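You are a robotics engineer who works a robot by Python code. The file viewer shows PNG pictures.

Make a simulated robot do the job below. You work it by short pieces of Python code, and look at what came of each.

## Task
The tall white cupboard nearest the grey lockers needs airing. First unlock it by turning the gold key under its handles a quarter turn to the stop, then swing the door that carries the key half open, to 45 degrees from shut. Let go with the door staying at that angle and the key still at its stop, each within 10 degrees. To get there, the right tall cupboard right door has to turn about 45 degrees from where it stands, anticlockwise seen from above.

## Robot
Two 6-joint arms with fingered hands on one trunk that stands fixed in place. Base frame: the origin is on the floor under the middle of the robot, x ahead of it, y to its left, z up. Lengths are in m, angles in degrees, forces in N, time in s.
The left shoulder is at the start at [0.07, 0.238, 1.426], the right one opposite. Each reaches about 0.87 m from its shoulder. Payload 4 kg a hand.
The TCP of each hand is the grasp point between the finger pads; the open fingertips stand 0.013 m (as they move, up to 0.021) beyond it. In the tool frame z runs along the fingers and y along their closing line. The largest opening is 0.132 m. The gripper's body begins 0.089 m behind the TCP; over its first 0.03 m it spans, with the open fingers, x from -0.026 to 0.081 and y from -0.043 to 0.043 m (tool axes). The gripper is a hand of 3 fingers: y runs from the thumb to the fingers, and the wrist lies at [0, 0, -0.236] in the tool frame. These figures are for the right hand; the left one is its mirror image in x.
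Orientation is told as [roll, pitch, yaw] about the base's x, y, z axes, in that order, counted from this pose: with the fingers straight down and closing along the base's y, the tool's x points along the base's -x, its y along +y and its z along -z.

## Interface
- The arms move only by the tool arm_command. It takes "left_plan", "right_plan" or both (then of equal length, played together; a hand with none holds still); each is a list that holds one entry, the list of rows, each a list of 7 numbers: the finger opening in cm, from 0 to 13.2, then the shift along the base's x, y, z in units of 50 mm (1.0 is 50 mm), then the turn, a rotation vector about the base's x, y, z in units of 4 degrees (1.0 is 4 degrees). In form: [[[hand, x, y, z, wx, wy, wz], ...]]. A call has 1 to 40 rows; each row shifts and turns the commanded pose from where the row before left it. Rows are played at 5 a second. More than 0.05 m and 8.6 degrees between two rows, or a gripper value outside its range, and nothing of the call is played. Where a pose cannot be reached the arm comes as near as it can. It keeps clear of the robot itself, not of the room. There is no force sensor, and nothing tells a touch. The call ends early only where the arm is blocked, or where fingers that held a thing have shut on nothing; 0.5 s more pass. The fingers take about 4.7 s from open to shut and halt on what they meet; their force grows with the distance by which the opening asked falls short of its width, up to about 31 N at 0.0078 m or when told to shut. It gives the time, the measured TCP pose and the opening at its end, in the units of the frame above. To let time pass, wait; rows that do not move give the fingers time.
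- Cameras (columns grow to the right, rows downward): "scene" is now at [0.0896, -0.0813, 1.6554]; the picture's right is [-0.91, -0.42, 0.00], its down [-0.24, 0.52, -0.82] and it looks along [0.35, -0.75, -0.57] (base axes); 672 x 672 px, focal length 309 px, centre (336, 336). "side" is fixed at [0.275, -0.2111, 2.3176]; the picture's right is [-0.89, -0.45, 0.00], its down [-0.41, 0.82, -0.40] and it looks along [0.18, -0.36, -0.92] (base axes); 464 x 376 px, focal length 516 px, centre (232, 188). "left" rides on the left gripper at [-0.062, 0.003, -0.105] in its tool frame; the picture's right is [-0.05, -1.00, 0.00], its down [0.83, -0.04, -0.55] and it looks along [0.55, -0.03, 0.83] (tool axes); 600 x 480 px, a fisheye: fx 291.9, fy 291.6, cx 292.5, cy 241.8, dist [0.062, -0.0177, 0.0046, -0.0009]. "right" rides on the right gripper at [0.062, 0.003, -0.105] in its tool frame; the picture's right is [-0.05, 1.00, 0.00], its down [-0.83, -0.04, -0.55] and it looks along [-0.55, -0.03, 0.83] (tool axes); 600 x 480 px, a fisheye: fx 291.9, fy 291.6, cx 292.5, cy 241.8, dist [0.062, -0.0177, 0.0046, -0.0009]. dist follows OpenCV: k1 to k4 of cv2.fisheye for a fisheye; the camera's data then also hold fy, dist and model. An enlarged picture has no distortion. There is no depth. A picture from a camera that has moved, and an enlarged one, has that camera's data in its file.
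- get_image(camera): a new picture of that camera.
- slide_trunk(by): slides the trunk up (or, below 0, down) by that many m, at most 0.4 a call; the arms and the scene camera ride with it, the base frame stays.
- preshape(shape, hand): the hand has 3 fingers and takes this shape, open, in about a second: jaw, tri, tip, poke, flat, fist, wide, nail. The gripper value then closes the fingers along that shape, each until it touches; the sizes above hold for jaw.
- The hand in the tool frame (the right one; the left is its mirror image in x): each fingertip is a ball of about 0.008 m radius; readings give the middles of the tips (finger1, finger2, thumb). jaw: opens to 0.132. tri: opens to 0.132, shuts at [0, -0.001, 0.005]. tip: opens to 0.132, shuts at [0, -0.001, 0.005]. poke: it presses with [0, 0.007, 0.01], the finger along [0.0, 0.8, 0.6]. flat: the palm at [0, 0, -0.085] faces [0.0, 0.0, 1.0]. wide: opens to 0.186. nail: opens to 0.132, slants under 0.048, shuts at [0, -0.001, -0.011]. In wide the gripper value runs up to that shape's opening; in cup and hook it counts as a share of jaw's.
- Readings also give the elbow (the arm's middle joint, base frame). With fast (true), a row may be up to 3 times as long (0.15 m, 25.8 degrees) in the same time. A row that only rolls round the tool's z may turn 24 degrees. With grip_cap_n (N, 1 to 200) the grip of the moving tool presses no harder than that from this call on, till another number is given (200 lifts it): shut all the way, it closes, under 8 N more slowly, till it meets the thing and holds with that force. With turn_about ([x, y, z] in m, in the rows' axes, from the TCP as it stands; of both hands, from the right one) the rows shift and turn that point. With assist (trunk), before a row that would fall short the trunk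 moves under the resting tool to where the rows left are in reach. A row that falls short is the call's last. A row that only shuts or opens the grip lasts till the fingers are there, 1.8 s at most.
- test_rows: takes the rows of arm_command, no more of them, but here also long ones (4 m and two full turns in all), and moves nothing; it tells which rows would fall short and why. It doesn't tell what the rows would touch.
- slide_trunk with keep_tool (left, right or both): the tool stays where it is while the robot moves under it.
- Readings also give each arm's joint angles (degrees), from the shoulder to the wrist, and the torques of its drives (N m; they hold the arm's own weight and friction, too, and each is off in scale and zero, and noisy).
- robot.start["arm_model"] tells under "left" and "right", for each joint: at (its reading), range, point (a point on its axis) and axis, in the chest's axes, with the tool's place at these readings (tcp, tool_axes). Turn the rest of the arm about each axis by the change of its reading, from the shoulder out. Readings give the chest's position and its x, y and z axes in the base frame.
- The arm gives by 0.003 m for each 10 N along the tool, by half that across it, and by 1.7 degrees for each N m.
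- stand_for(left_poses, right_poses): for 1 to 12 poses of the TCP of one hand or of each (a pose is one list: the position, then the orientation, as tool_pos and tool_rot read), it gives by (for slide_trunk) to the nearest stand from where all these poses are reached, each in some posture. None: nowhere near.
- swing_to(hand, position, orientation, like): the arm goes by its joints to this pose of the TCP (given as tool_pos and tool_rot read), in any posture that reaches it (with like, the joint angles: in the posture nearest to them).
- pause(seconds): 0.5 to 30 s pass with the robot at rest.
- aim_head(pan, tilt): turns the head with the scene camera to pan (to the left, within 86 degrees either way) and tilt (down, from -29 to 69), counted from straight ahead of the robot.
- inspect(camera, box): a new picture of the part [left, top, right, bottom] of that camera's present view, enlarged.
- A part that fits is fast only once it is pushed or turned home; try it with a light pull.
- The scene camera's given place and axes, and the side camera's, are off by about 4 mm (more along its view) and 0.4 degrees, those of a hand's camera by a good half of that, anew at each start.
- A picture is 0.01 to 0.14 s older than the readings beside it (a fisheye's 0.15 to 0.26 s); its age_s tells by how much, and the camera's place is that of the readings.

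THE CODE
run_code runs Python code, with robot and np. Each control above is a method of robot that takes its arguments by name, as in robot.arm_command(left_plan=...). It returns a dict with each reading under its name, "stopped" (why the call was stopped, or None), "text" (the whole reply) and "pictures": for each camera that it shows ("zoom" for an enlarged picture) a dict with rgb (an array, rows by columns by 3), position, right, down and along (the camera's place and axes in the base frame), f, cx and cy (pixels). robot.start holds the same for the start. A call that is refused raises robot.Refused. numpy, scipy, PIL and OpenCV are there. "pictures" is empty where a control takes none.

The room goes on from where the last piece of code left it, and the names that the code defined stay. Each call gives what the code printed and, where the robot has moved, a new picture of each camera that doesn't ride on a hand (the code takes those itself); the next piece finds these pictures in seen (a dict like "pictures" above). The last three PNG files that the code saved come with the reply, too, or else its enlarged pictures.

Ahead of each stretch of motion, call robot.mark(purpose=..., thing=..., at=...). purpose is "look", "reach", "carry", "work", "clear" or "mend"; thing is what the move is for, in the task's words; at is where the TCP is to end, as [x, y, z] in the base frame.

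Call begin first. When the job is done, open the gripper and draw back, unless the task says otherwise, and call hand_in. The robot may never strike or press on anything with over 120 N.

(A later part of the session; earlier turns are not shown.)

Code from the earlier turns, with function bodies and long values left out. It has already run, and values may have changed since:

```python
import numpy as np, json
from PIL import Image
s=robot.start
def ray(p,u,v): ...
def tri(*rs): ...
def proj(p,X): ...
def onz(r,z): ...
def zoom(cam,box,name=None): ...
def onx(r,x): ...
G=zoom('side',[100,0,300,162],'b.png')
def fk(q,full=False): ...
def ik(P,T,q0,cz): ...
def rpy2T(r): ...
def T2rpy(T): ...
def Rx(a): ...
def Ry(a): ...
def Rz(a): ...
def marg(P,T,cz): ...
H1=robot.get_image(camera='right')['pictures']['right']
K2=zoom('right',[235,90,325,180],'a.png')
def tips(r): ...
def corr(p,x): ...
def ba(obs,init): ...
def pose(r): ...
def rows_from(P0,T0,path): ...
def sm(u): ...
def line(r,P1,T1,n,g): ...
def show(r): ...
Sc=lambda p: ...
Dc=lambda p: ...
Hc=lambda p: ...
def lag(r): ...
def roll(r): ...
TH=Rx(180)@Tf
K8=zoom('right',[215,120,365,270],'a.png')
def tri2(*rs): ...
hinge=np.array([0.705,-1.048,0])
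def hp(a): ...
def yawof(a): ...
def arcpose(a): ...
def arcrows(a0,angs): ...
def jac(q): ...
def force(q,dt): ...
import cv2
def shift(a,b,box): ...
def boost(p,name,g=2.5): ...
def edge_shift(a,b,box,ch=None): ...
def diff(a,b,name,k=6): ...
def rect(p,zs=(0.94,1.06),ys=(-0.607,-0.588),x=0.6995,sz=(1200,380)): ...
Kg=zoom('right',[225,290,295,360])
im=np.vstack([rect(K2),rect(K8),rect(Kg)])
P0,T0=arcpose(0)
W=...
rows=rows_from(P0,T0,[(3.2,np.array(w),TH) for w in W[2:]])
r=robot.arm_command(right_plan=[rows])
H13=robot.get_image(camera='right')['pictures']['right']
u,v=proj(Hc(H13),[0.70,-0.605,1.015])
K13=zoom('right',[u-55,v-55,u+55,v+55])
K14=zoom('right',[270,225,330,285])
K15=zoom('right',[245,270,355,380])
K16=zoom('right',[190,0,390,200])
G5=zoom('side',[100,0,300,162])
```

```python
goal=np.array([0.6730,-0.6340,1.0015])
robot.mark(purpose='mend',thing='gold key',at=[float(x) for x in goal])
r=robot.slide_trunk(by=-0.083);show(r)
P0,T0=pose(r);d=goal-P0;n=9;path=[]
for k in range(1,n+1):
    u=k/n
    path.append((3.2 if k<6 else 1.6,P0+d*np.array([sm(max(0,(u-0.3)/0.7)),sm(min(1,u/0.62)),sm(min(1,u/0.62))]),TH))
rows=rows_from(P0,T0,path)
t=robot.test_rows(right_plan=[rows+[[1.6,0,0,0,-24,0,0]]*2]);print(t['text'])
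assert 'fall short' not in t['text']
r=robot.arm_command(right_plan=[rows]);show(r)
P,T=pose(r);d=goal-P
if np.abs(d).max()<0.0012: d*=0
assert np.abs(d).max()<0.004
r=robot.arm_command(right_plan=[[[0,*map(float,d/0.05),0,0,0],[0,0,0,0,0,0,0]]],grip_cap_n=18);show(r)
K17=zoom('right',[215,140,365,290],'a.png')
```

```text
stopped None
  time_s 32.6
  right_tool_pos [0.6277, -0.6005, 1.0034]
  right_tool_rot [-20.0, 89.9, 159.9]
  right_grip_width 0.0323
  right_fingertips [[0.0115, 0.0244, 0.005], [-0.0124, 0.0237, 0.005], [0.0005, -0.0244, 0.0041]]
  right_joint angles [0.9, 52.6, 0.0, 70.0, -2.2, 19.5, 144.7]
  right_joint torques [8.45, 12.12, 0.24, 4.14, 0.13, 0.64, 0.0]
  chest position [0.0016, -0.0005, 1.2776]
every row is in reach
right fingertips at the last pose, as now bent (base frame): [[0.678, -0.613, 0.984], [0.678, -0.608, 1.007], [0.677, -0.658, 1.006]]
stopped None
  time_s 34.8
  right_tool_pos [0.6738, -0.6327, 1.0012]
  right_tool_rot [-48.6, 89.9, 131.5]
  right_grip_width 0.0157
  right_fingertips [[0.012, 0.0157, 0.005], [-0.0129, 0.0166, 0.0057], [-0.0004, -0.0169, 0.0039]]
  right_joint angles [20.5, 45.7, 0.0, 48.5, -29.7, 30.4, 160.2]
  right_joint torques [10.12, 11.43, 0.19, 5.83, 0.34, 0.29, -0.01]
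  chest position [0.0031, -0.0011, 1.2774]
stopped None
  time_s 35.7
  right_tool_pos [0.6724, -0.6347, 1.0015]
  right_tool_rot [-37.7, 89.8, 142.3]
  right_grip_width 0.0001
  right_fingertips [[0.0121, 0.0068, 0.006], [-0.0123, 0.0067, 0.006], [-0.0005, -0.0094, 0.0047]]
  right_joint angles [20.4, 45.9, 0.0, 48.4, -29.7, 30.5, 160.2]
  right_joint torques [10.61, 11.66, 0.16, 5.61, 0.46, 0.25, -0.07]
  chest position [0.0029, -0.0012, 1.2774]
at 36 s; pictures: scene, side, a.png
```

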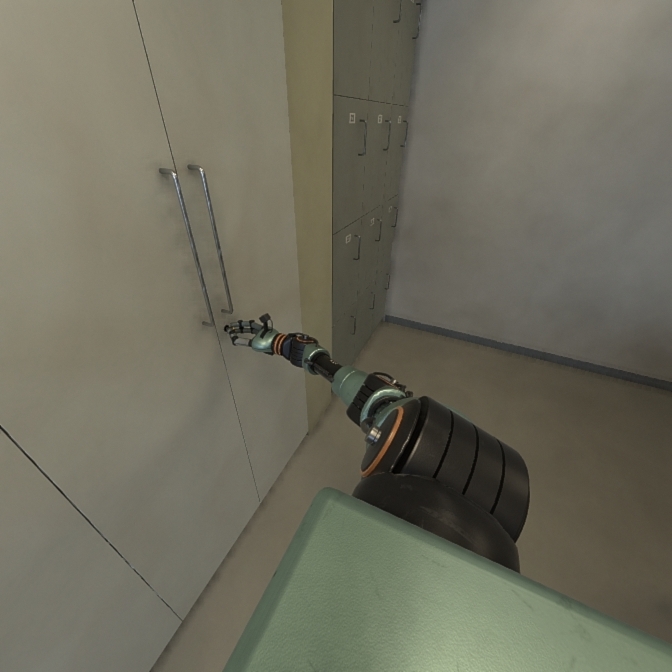

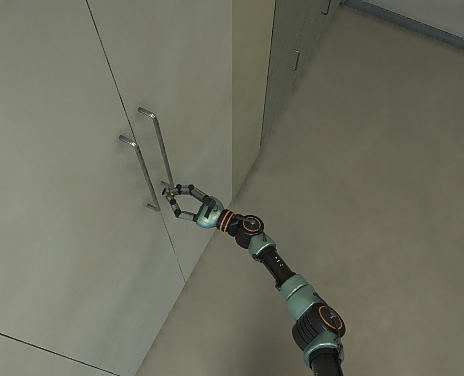

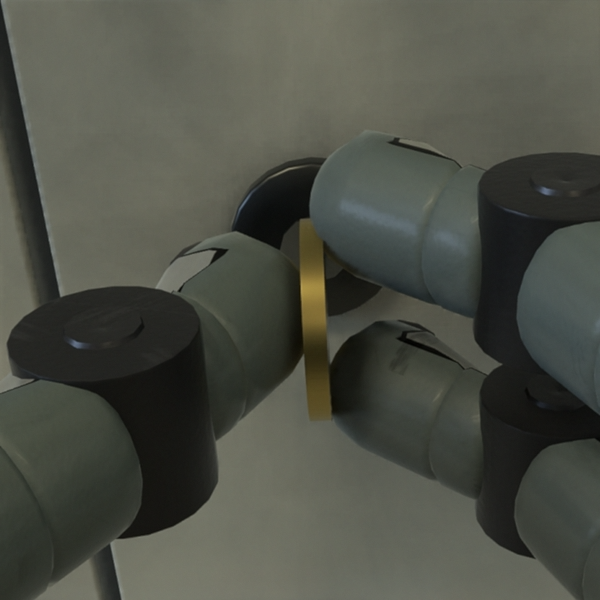

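```python
steps=[4,8,12,14,14,14,12,9,6,3]
r=robot.arm_command(right_plan=[[[0,0,0,0,-a/4,0,0] for a in [4,7,8.5,8.5,8.5,8.5,8.5,8.5,8.5,8.5,7,6,4]]]);show(r);print(roll(r),lag(r))
K18=zoom('right',[215,140,365,290],'a.png')
if r['stopped'] is None and abs(lag(r))<14:
    robot.mark(purpose='work',thing='gold key',at=[float(x) for x in goal])
    r=robot.arm_command(right_plan=[[[0,0,0,0,-1,0,0]]*3]);show(r);print(roll(r),lag(r))
    K19=zoom('right',[215,140,365,290],'b.png')
```

```text
stopped None
  time_s 38.7
  right_tool_pos [0.6727, -0.6324, 1.0015]
  right_tool_rot [90.0, -6.3, -89.5]
  right_grip_width 0.0001
  right_fingertips [[0.0124, 0.0072, 0.005], [-0.0113, 0.0052, 0.0043], [0.0005, -0.0088, 0.0029]]
  right_joint angles [20.6, 45.7, 0.0, 48.1, -29.6, 31.0, 63.6]
  right_joint torques [11.33, 12.99, 0.14, 4.29, 0.68, -0.17, -0.13]
  chest position [0.0036, -0.0006, 1.2774]
-6.300237964804444 -4.823658197595177
stopped None
  time_s 39.7
  right_tool_pos [0.6737, -0.6328, 1.0005]
  right_tool_rot [90.0, -18.2, -90.0]
  right_grip_width 0.0001
  right_fingertips [[0.0113, 0.0074, 0.0063], [-0.0119, 0.0035, 0.0038], [0.0005, -0.0088, 0.0029]]
  right_joint angles [20.3, 45.7, 0.0, 48.4, -29.3, 30.5, 51.5]
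  right_joint torques [10.82, 15.02, 0.25, 4.43, 0.81, -0.57, -0.11]
  chest position [0.0022, 0.0016, 1.2776]
-18.2 -9.542400114673883
at 40 s; pictures: scene, side, a.png, b.png
```

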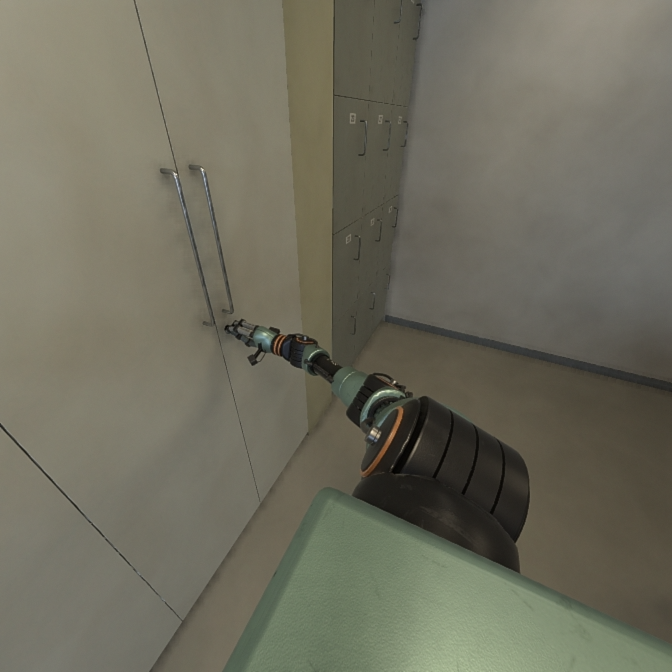

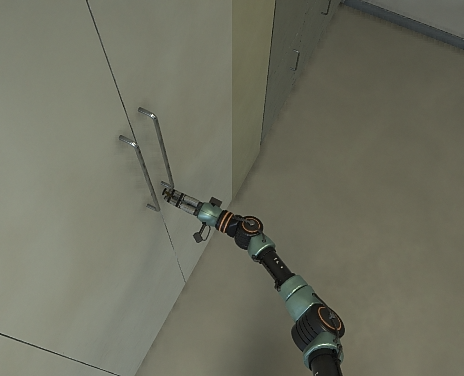

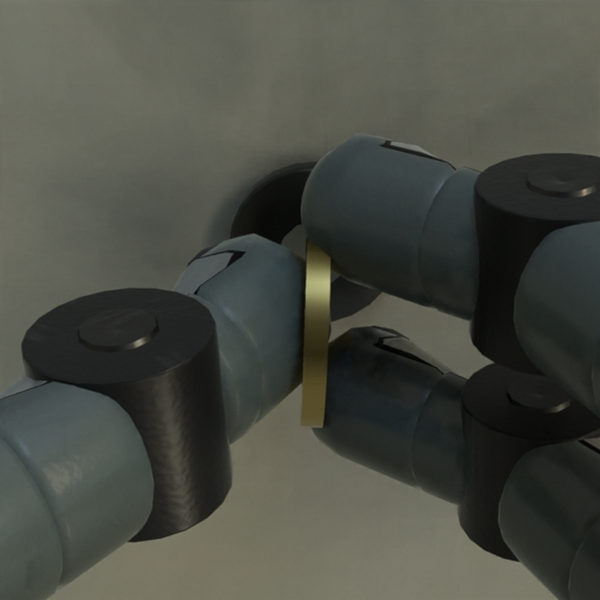

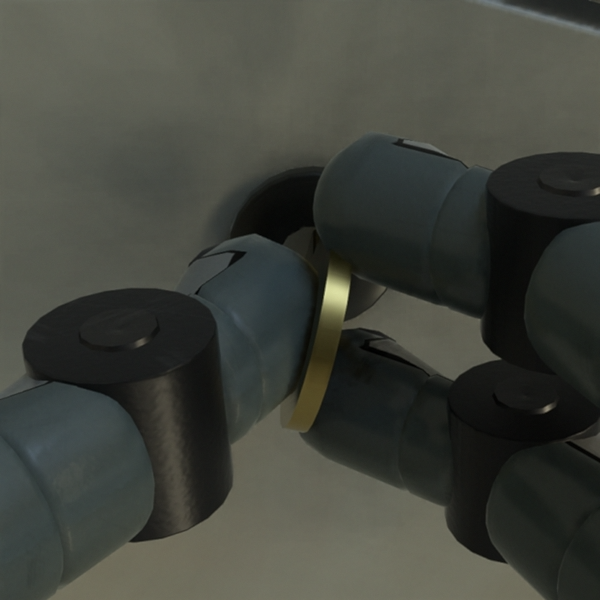

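```python
G6=zoom('side',[100,0,300,162]);print('Lroot',shift(G,G6,(35,305,70,340)),'Rroot',shift(G,G6,(80,238,115,275)))
robot.mark(purpose='work',thing='gold key',at=[float(x) for x in goal])
r=robot.arm_command(right_plan=[[[0,0,0,0,a/4,0,0] for a in [4,7,8.5,8.5,8.5,8.5,8.5,7,5,3]]],grip_cap_n=28);show(r);print(roll(r),lag(r))
H20=robot.get_image(camera='right')['pictures']['right'];Image.fromarray(H20['rgb']).save('a.png');print(Hc(H20)['position'])
u,v=proj(Hc(H20),[0.70,-0.597,0.995]);print(u,v)
K20=zoom('right',[u-70,v-70,u+70,v+70]);boost(K20,'b.png',1.6)
print('shelf?',proj(Hc(K20),[0.80,-0.597,0.946]),'cam?',proj(Hc(K20),[0.717,-0.597,1.0015]))
K21=zoom('right',[215,140,365,290],'c.png')
G6=zoom('side',[100,0,300,162]);print('Lroot',shift(G,G6,(35,305,70,340)),'Rroot',shift(G,G6,(80,238,115,275)))
```

```text
Lroot [0.5968 0.2339] Rroot [0.5493 0.2463]
stopped None
  time_s 42.0
  right_tool_pos [0.6728, -0.6335, 1.0017]
  right_tool_rot [89.7, 49.8, -90.0]
  right_grip_width 0.0001
  right_fingertips [[0.0114, 0.0053, 0.0052], [-0.0119, 0.0061, 0.0047], [0.0002, -0.0062, 0.0031]]
  right_joint angles [20.4, 45.9, 0.0, 48.5, -29.9, 30.5, 120.2]
  right_joint torques [9.43, 11.64, 0.3, 3.29, 0.37, -0.2, 0.04]
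  chest position [0.0019, 0.0007, 1.2774]
49.8 1.9664645682957596
[ 0.5682 -0.5963  1.0481]
226.99413472118286 161.8267750882609
shelf? [312.7281 365.6191] cam? [383.1882 258.658 ]
Lroot [0.6137 0.2471] Rroot [1.1232 0.5565]
at 42 s; pictures: scene, side, a.png, b.png, c.png
```

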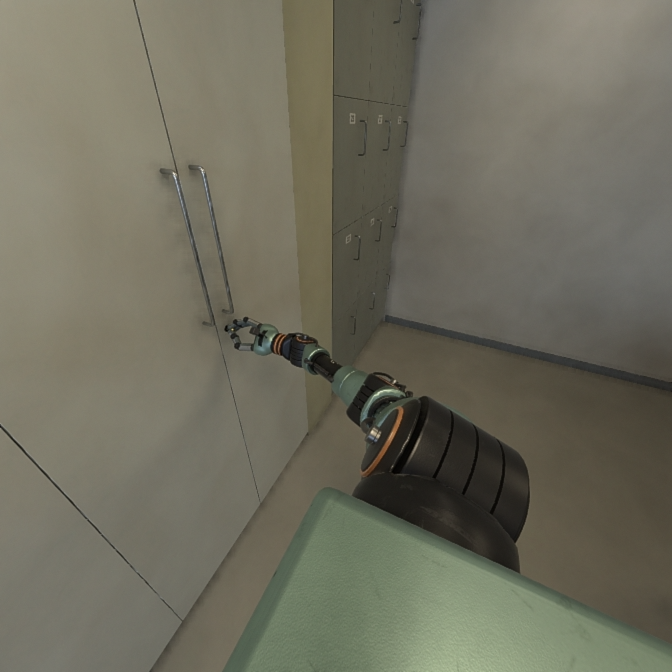

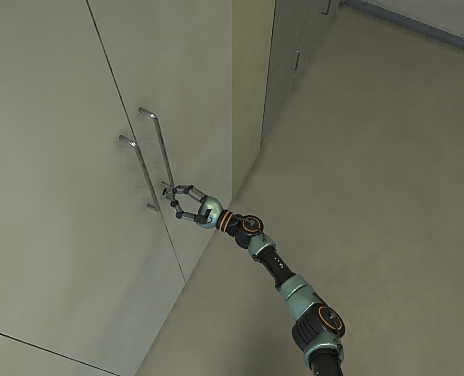

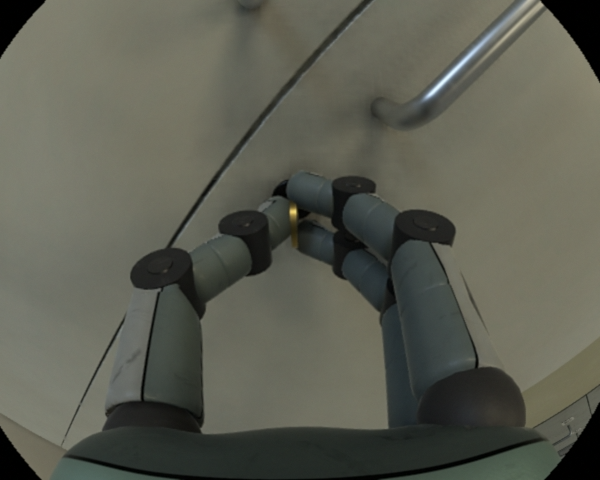

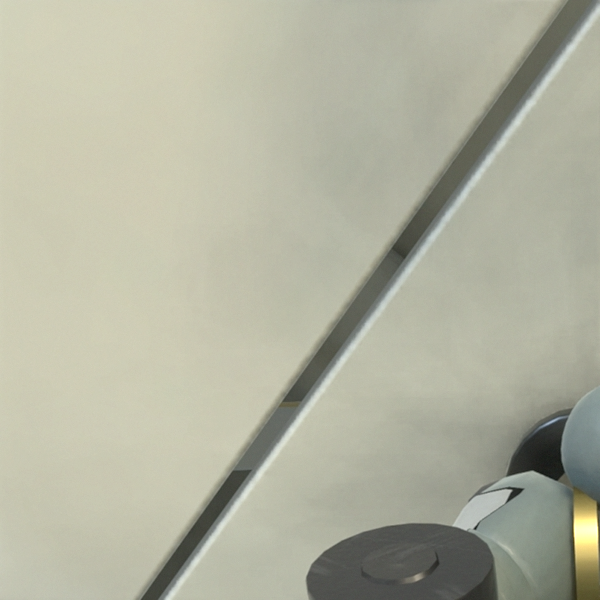

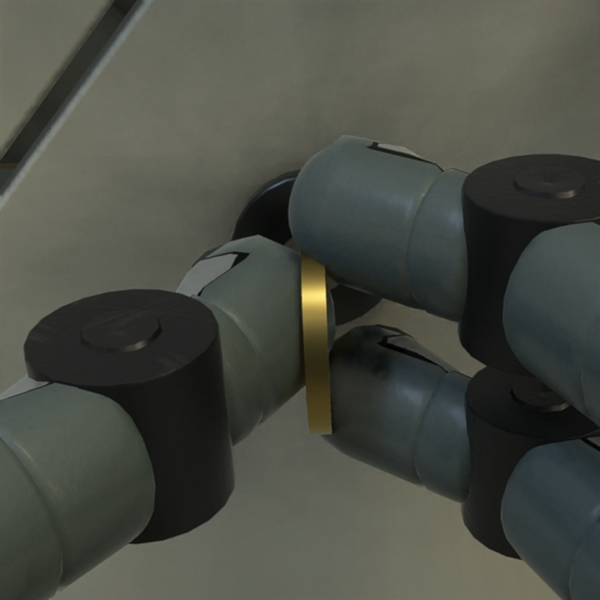

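```python
r=robot.arm_command(right_plan=[[[0,0,0,0,a/4,0,0] for a in [4,7,8,8,8,6,4,3,2]]]);show(r);print(roll(r),lag(r))
K22=zoom('right',[215,140,365,290],'c.png')
G6=zoom('side',[100,0,300,162]);print('Lroot',shift(G,G6,(35,305,70,340)),'Rroot',shift(G,G6,(80,238,115,275)))
Image.fromarray(s['pictures']['right']['rgb'][210:280,515:595]).resize((800,700),Image.BICUBIC).save('a.png')
```

```text
stopped None
  time_s 44.2
  right_tool_pos [0.6735, -0.6353, 1.0031]
  right_tool_rot [-88.0, 80.0, 91.7]
  right_grip_width 0.0001
  right_fingertips [[0.0123, 0.0041, 0.0046], [-0.0116, 0.0076, 0.0053], [0.0002, -0.0062, 0.0031]]
  right_joint angles [20.3, 46.0, 0.0, 48.8, -30.1, 29.9, 170.6]
  right_joint torques [9.0, 10.2, 0.15, 3.48, 0.2, 0.1, 0.15]
  chest position [0.0017, 0.0005, 1.2773]
99.99568738384116 8.331374756375727
Lroot [0.6383 0.2442] Rroot [1.2495 0.5728]
at 44 s; pictures: scene, side, c.png, a.png
```

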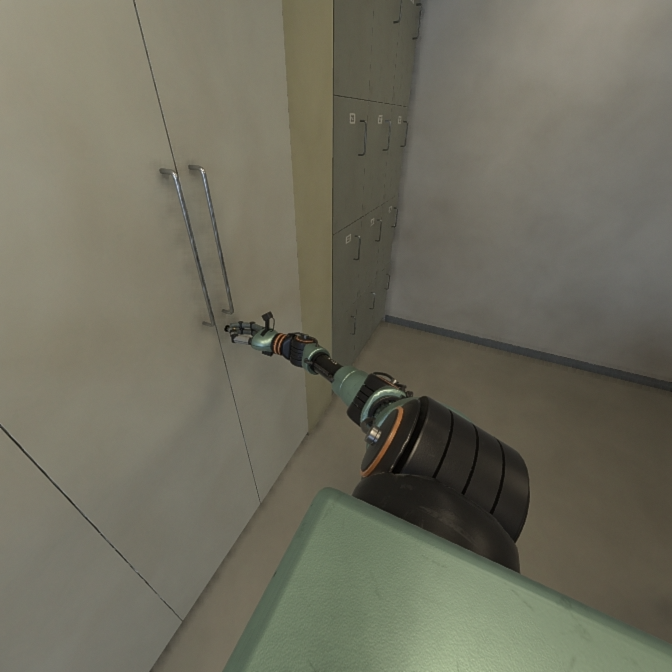

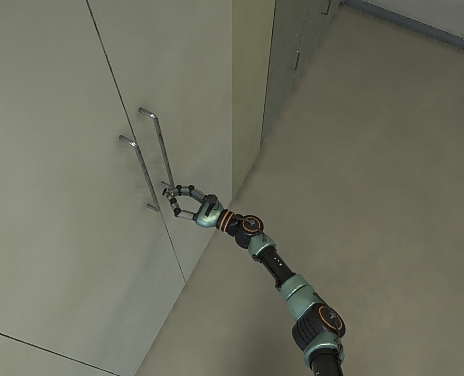

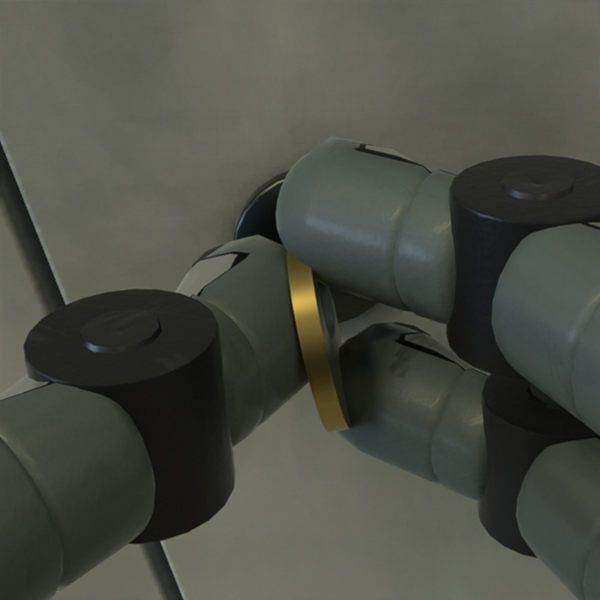

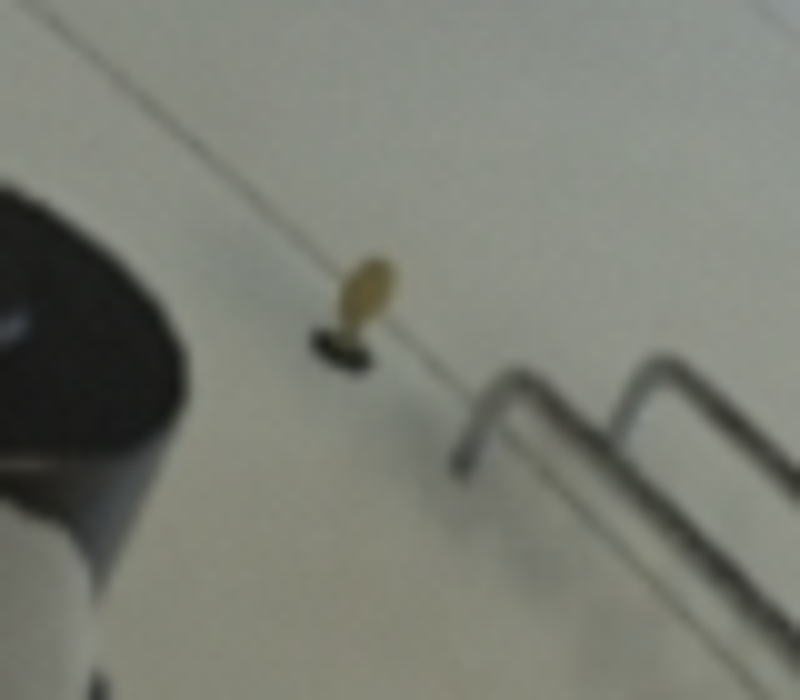

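```python
def doors():
    g=zoom('side',[100,0,300,162])
    a=shift(G,g,(35,305,70,340));b=shift(G,g,(80,238,115,275))
    k=np.array([980,442.]);return 'left mm %.2f right mm %.2f'%(1000*a@k/(k@k),1000*b@k/(k@k))
basek=np.array([10.2,11.5,0.19,5.8,0.38,0.29,-0.03])
print(doors(),force(r['right_joint angles'],np.array(r['right_joint torques'])-basek)[0])
robot.mark(purpose='work',thing='right tall cupboard right door, light pull to check it is unlocked',at=[0.669,-0.634,1.0015])
r=robot.arm_command(right_plan=[[[0,-0.04,0,0,0,0,0]]*2]);show(r)
print(doors(),force(r['right_joint angles'],np.array(r['right_joint torques'])-basek)[0])
K23=zoom('right',[215,140,365,290],'c.png')
```

```text
left mm 0.62 right mm 1.26 [-2.6052 -0.2082 -2.4918]
stopped None
  time_s 44.8
  right_tool_pos [0.6717, -0.6343, 1.0017]
  right_tool_rot [-88.1, 80.1, 91.7]
  right_grip_width 0.0001
  right_fingertips [[0.0123, 0.0041, 0.0046], [-0.0116, 0.0076, 0.0053], [0.0002, -0.0062, 0.0031]]
  right_joint angles [19.6, 46.2, 0.0, 49.5, -29.4, 29.6, 170.5]
  right_joint torques [6.83, 11.13, 0.04, 3.63, 0.3, 0.35, 0.12]
  chest position [0.0023, -0.0005, 1.2785]
left mm 0.61 right mm 2.00 [-9.6492  0.7678 -1.3949]
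at 45 s; pictures: scene, side, c.png
```

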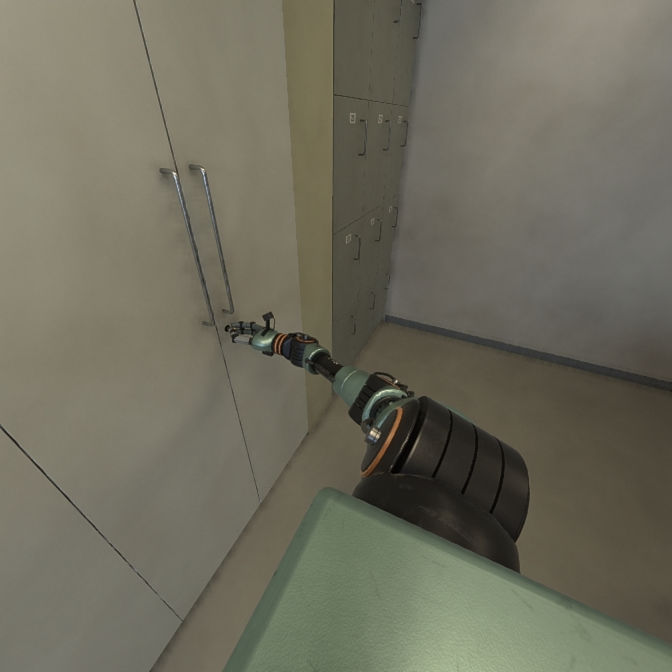

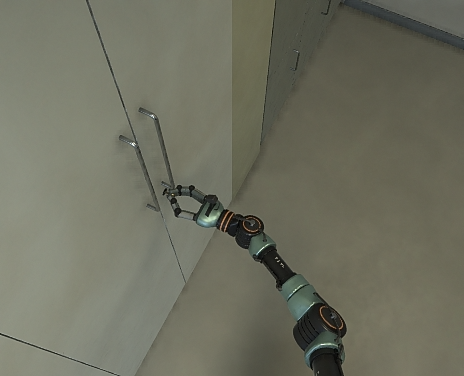

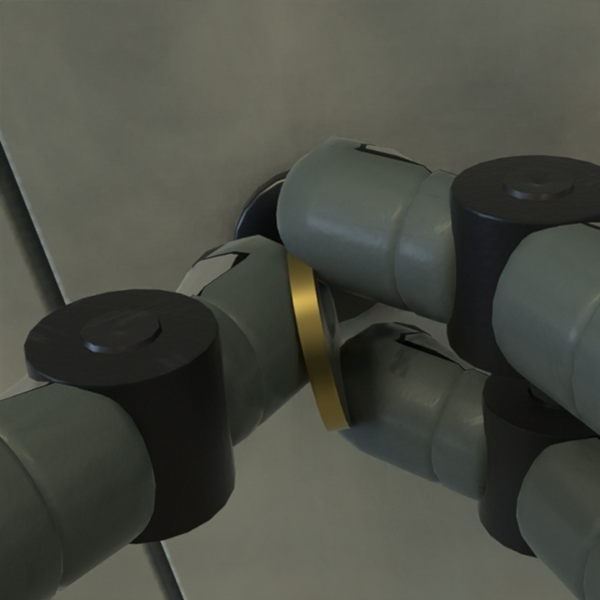

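```python
robot.mark(purpose='mend',thing='gold key, eased back so its tongue clears the left door',at=[0.669,-0.634,1.0015])
r=robot.arm_command(right_plan=[[[0,0,0,0,-a/4,0,0] for a in [4,7,8.5,8.5,8.5,8.5,6,3]]]);show(r);print(roll(r),lag(r))
print(doors(),force(r['right_joint angles'],np.array(r['right_joint torques'])-basek)[0])
Hh=robot.get_image(camera='right')['pictures']['right'];u,v=proj(Hc(Hh),[0.70,-0.597,0.985])
K24=zoom('right',[u-70,v-70,u+70,v+70]);boost(K24,'a.png',1.6)
r=robot.arm_command(right_plan=[[[0,0,0,0,-a/4,0,0] for a in [4,8,7,4]]]);show(r);print(roll(r),lag(r))
print(doors(),force(r['right_joint angles'],np.array(r['right_joint torques'])-basek)[0])
K25=zoom('right',[215,140,365,290],'c.png')
```

```text
stopped None
  time_s 46.9
  right_tool_pos [0.6729, -0.6308, 1.0025]
  right_tool_rot [90.0, 46.5, -90.0]
  right_grip_width 0.0001
  right_fingertips [[0.0115, 0.0001, 0.0018], [-0.0119, 0.0036, 0.0043], [0.0002, -0.0045, 0.0017]]
  right_joint angles [19.1, 46.2, 0.0, 50.0, -28.6, 29.8, 116.4]
  right_joint torques [8.07, 15.06, 0.12, 1.97, 0.59, -0.8, -0.02]
  chest position [0.0039, 0.0004, 1.2772]
46.49999999999999 8.5068175321314
left mm 0.60 right mm 2.00 [-10.5243  -5.131    0.0269]
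stopped None
  time_s 47.9
  right_tool_pos [0.6724, -0.629, 1.0002]
  right_tool_rot [89.8, 23.7, -89.6]
  right_grip_width 0.0001
  right_fingertips [[0.0115, 0.0001, 0.0018], [-0.0115, 0.0024, 0.0039], [-0.0004, -0.0043, 0.0022]]
  right_joint angles [19.1, 46.2, 0.0, 49.9, -28.7, 30.1, 93.8]
  right_joint torques [9.38, 16.76, 0.19, 2.17, 0.99, -1.07, -0.1]
  chest position [0.0043, 0.0007, 1.2772]
23.70051390112426 5.710593137499642
left mm 0.61 right mm 2.02 [-10.8506  -7.2804   2.5244]
at 48 s; pictures: scene, side, a.png, c.png
```

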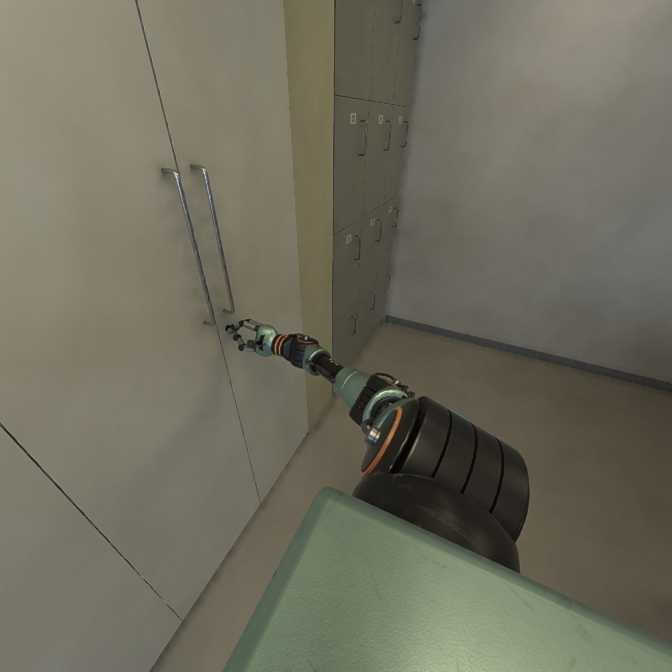

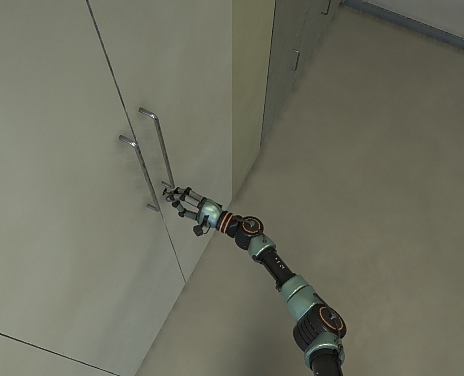

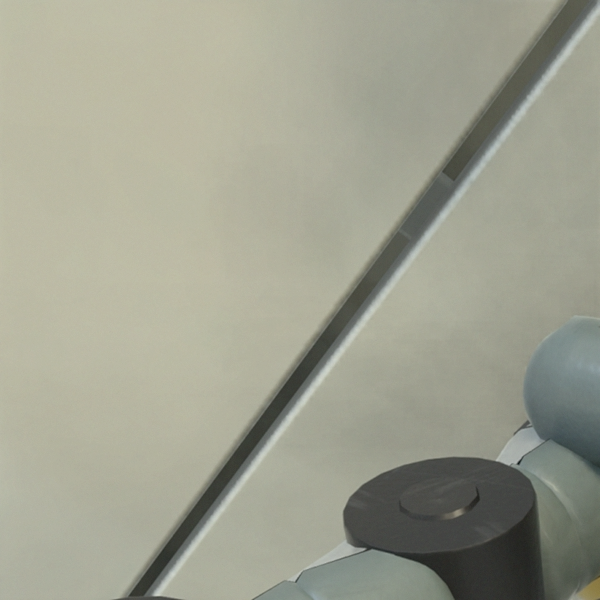

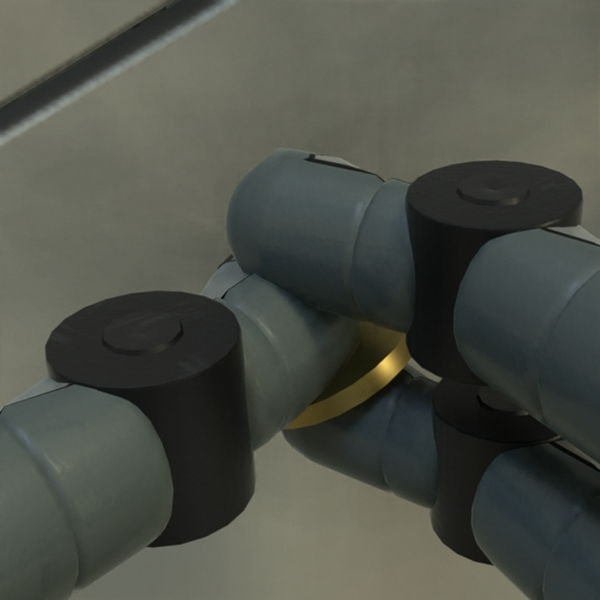

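```python
robot.mark(purpose='mend',thing='gold key, grip anew',at=[0.6725,-0.634,1.0015])
rows=[[3.0,0,0,0,0,0,0]]+[[3.0,0.004/0.05*a/66,0,0,a/4,0,0] for a in [5,8.5,8.5,8.5,8.5,8.5,8.5,6,4]]
r=robot.arm_command(right_plan=[rows]);show(r);print(roll(r),doors())
K26=zoom('right',[215,140,365,290],'a.png')
```

```text
stopped None
  time_s 51.0
  right_tool_pos [0.6714, -0.6345, 1.002]
  right_tool_rot [101.6, 89.3, -78.1]
  right_grip_width 0.0292
  right_fingertips [[0.012, 0.0232, 0.0055], [-0.0118, 0.0238, 0.0046], [0.0005, -0.0242, 0.0042]]
  right_joint angles [20.6, 45.8, 0.0, 48.0, -29.3, 31.1, 159.0]
  right_joint torques [10.72, 11.15, 0.02, 5.46, 0.33, 0.46, -0.1]
  chest position [0.0021, -0.0008, 1.2773]
89.31504226140315 left mm 0.64 right mm 0.09
at 51 s; pictures: scene, side, a.png
```

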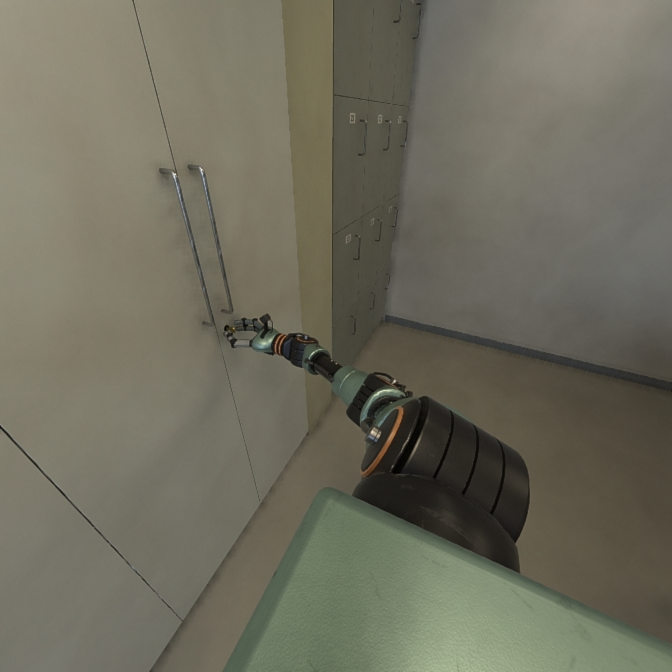

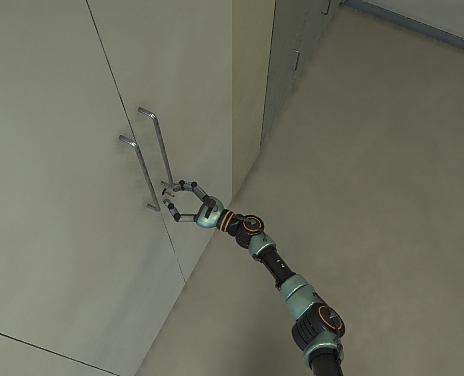

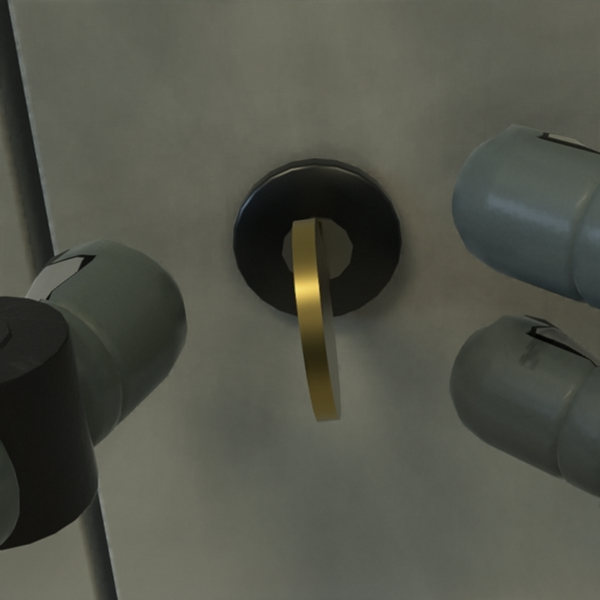

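```python
robot.mark(purpose='mend',thing='gold key, turned back so its tongue clears the left door',at=[0.672,-0.634,1.0015])
r=robot.arm_command(right_plan=[[[0,0,0,0,0,0,0]]],grip_cap_n=24);show(r);print(doors())
r=robot.arm_command(right_plan=[[[0,0,0,0,-a/4,0,0] for a in [4,7,8.5,8.5,7,4]]]);show(r);print(roll(r),lag(r),doors())
K27=zoom('right',[215,140,365,290],'b.png')
Hh=robot.get_image(camera='right')['pictures']['right'];u,v=proj(Hc(Hh),[0.70,-0.597,0.985])
K24=zoom('right',[u-70,v-70,u+70,v+70]);boost(K24,'a.png',1.6)
```

```text
stopped None
  time_s 52.5
  right_tool_pos [0.6717, -0.6345, 1.0019]
  right_tool_rot [100.0, 89.2, -79.8]
  right_grip_width 0.0001
  right_fingertips [[0.0123, 0.0049, 0.0069], [-0.0125, 0.0071, 0.0063], [-0.0004, -0.008, 0.0038]]
  right_joint angles [20.7, 45.8, 0.0, 47.9, -29.3, 31.1, 158.8]
  right_joint torques [10.59, 11.0, 0.07, 5.43, 0.28, 0.58, 0.02]
  chest position [0.0022, -0.0008, 1.2773]
left mm 0.60 right mm 0.20
stopped None
  time_s 54.1
  right_tool_pos [0.6733, -0.6334, 1.0011]
  right_tool_rot [90.0, 50.2, -90.1]
  right_grip_width 0.0001
  right_fingertips [[0.0124, 0.0054, 0.0049], [-0.012, 0.0056, 0.005], [-0.0004, -0.008, 0.0038]]
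  right_joint angles [20.5, 45.8, 0.0, 48.3, -29.4, 30.5, 120.1]
  right_joint torques [10.53, 11.73, 0.21, 4.41, 0.31, 0.05, -0.09]
  chest position [0.0018, 0.0001, 1.2776]
50.20004291641739 0.4696270196896467 left mm 0.62 right mm 0.40
at 54 s; pictures: scene, side, b.png, a.png
```

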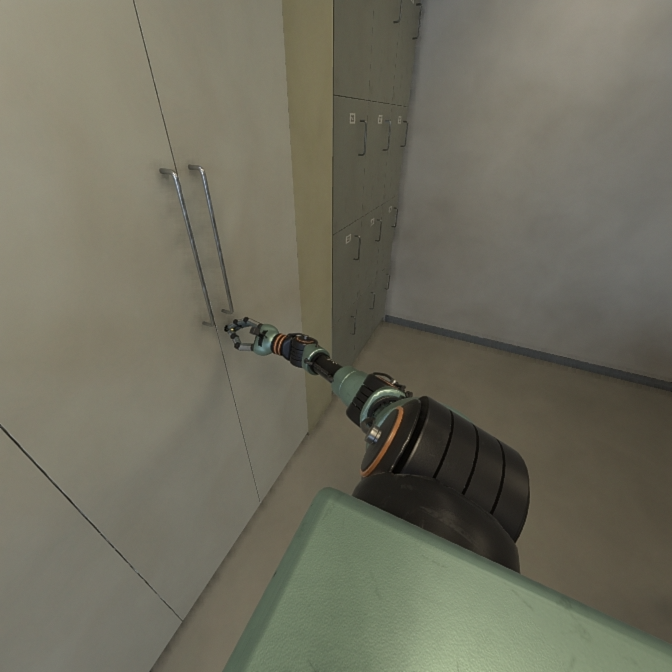

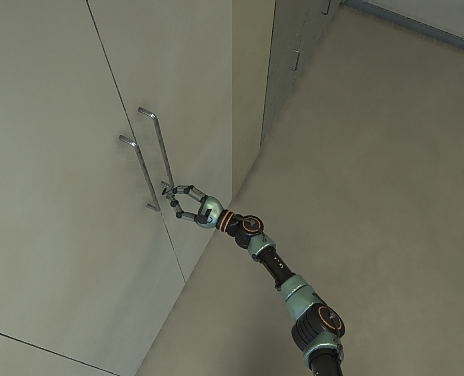

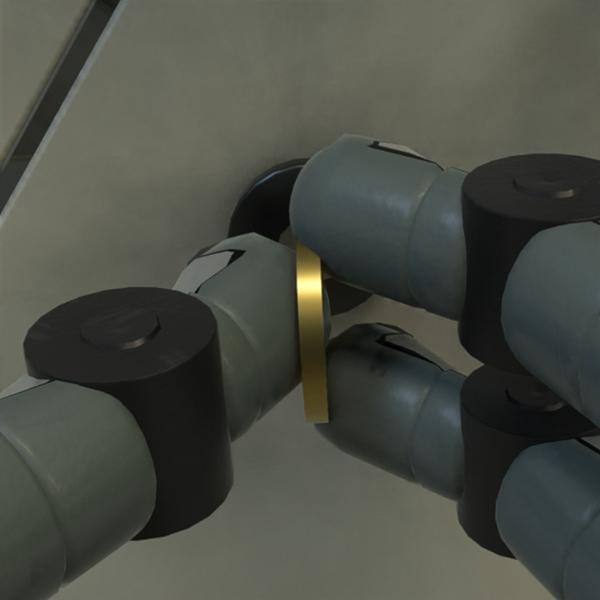

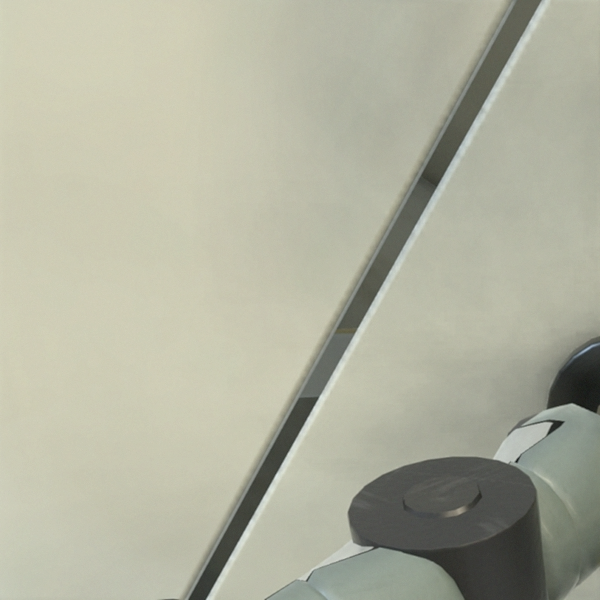

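```python
r=robot.arm_command(right_plan=[[[0,0,0,0,-a/4,0,0] for a in [4,7,8.5,8.5,8.5,7,4]]+[[0,-0.05,0,0,0,0,0]]*2]);show(r);print(roll(r),lag(r))
print(doors(),force(r['right_joint angles'],np.array(r['right_joint torques'])-basek)[0])
K28=zoom('right',[215,140,365,290],'b.png')
```

```text
stopped None
  time_s 56.4
  right_tool_pos [0.6692, -0.6319, 1.0011]
  right_tool_rot [90.1, 2.6, -89.7]
  right_grip_width 0.0001
  right_fingertips [[0.0124, 0.0054, 0.0049], [-0.0117, 0.0053, 0.0044], [-0.0004, -0.008, 0.0038]]
  right_joint angles [19.0, 46.3, 0.0, 49.7, -27.8, 30.3, 71.9]
  right_joint torques [8.63, 13.22, 0.22, 4.22, 0.48, -0.06, -0.11]
  chest position [0.0032, -0.0005, 1.2769]
2.6000355917365807 -0.23774045929300378
left mm 0.62 right mm 3.79 [-6.5324 -1.7375  0.2331]
at 56 s; pictures: scene, side, b.png
```

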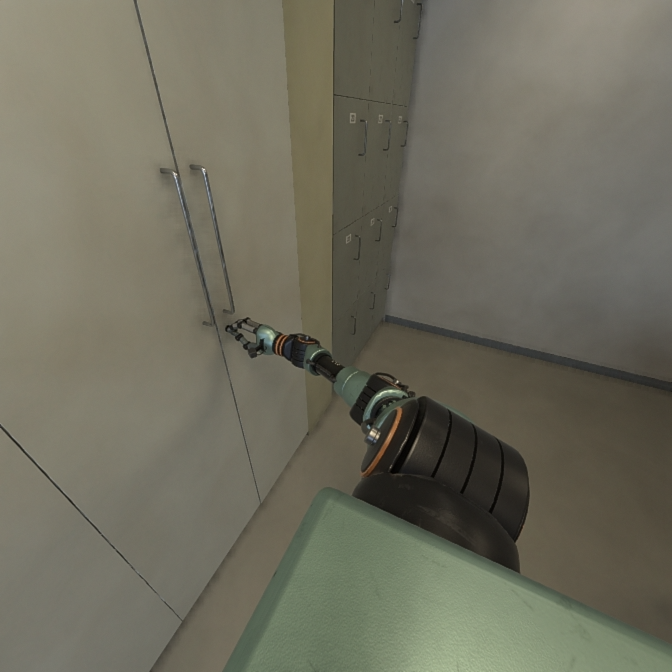

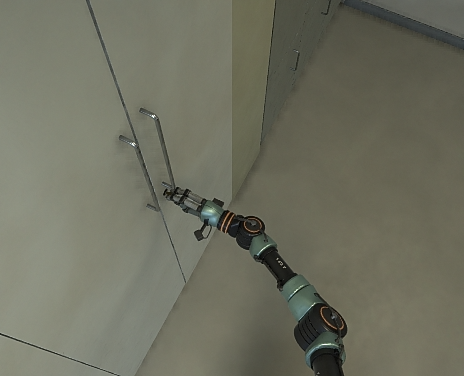

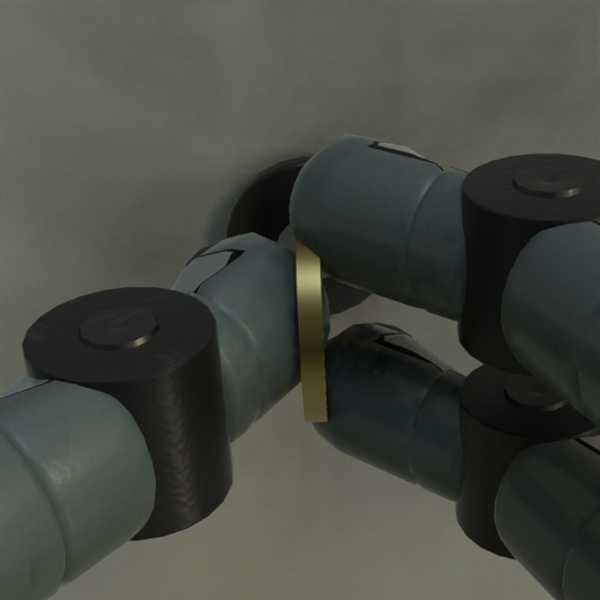

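```python
Pk,Tk=pose(r);Pk=np.array([0.6675,-0.634,1.0015])
def kp(a): return hinge+Rz(a)@(Pk-hinge),Rz(a)@Tk
robot.mark(purpose='work',thing='right tall cupboard right door, just ajar',at=[float(x) for x in kp(3.6)[0]])
rows=rows_from(Pk,Tk,[(0,*kp(3.6*sm(k/6))) for k in range(1,7)])
r=robot.arm_command(right_plan=[rows]);show(r);print(roll(r),lag(r))
print(force(r['right_joint angles'],np.array(r['right_joint torques'])-np.array([8.69,12.3,0.18,5.04,0.32,0.36,0.01]))[0])
K29=zoom('right',[215,140,365,290],'a.png')
S29=zoom('scene',[195,290,285,380],'b.png')
D29=zoom('side',[135,160,215,225],'c.png')
```

```text
stopped None
  time_s 57.9
  right_tool_pos [0.6423, -0.6369, 0.9996]
  right_tool_rot [89.8, 2.6, -86.5]
  right_grip_width 0.0001
  right_fingertips [[0.0124, 0.0054, 0.0049], [-0.0116, 0.0065, 0.0049], [-0.0004, -0.008, 0.0038]]
  right_joint angles [13.8, 50.0, 0.0, 51.8, -23.3, 34.2, 72.0]
  right_joint torques [8.05, 14.33, 0.25, 3.37, 0.63, -0.41, -0.1]
  chest position [0.0027, -0.0001, 1.2783]
2.6048519005115547 2.624220027782055
[-3.4886 -3.9914  0.8217]
at 58 s; pictures: scene, side, a.png, b.png, c.png
```

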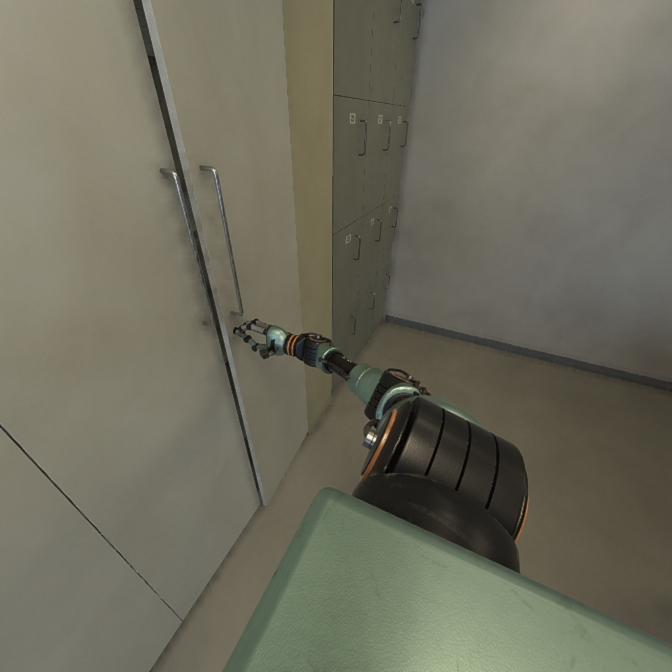

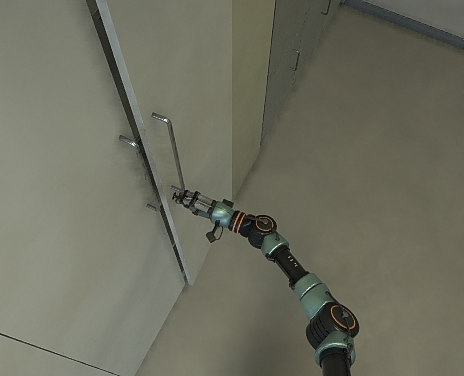

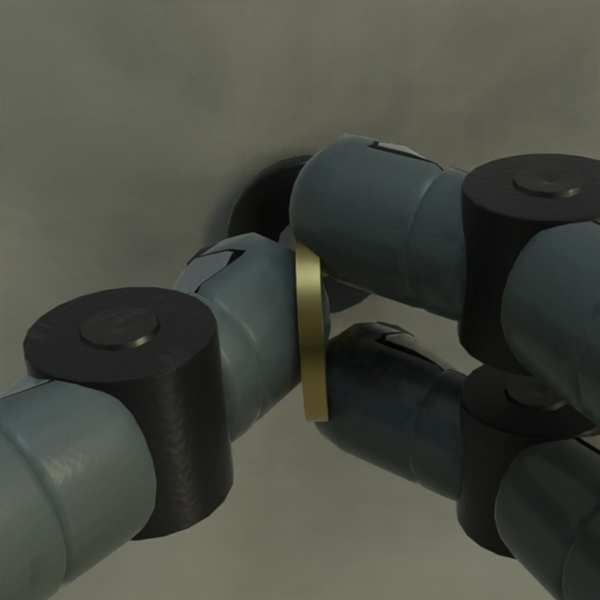

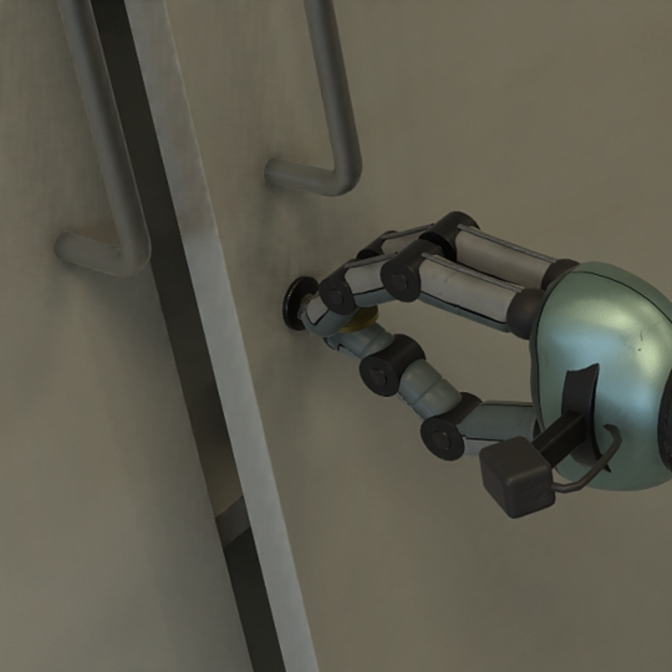

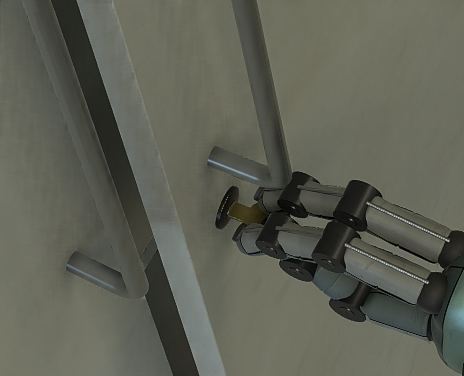

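```python
ax=Rz(3.8)@np.array([1.,0,0])
steps=[4,7,8.5,8.5,8.5,8.5,8.5,8.5,8.5,8.5,7,5,3]
rows=[[0,0,0,0,*map(float,ax*a/4)] for a in steps]
t=robot.test_rows(right_plan=[rows]);print(t['text']);assert 'fall short' not in t['text']
robot.mark(purpose='work',thing='gold key',at=[float(x) for x in pose(r)[0]])
r=robot.arm_command(right_plan=[rows]);show(r);print(roll(r),lag(r))
K30=zoom('right',[215,140,365,290],'a.png')
S30=zoom('scene',[195,290,285,380],'b.png')
D30=zoom('side',[135,160,215,225],'c.png')
```

```text
every row is in reach
right fingertips at the last pose, as now bent (base frame): [[0.647, -0.644, 1.012], [0.647, -0.642, 0.988], [0.645, -0.63, 1.002]]
stopped None
  time_s 60.8
  right_tool_pos [0.6418, -0.6379, 1.0004]
  right_tool_rot [-89.6, 83.3, 94.1]
  right_grip_width 0.0001
  right_fingertips [[0.0122, 0.0041, 0.0057], [-0.0122, 0.0064, 0.0058], [-0.0004, -0.008, 0.0038]]
  right_joint angles [14.5, 49.8, 0.0, 50.8, -23.8, 34.9, 166.1]
  right_joint torques [8.74, 11.75, 0.28, 3.94, 0.48, 0.4, 0.08]
  chest position [0.0024, -0.0006, 1.2783]
96.68300854024768 5.384920269255168
at 61 s; pictures: scene, side, a.png, b.png, c.png
```

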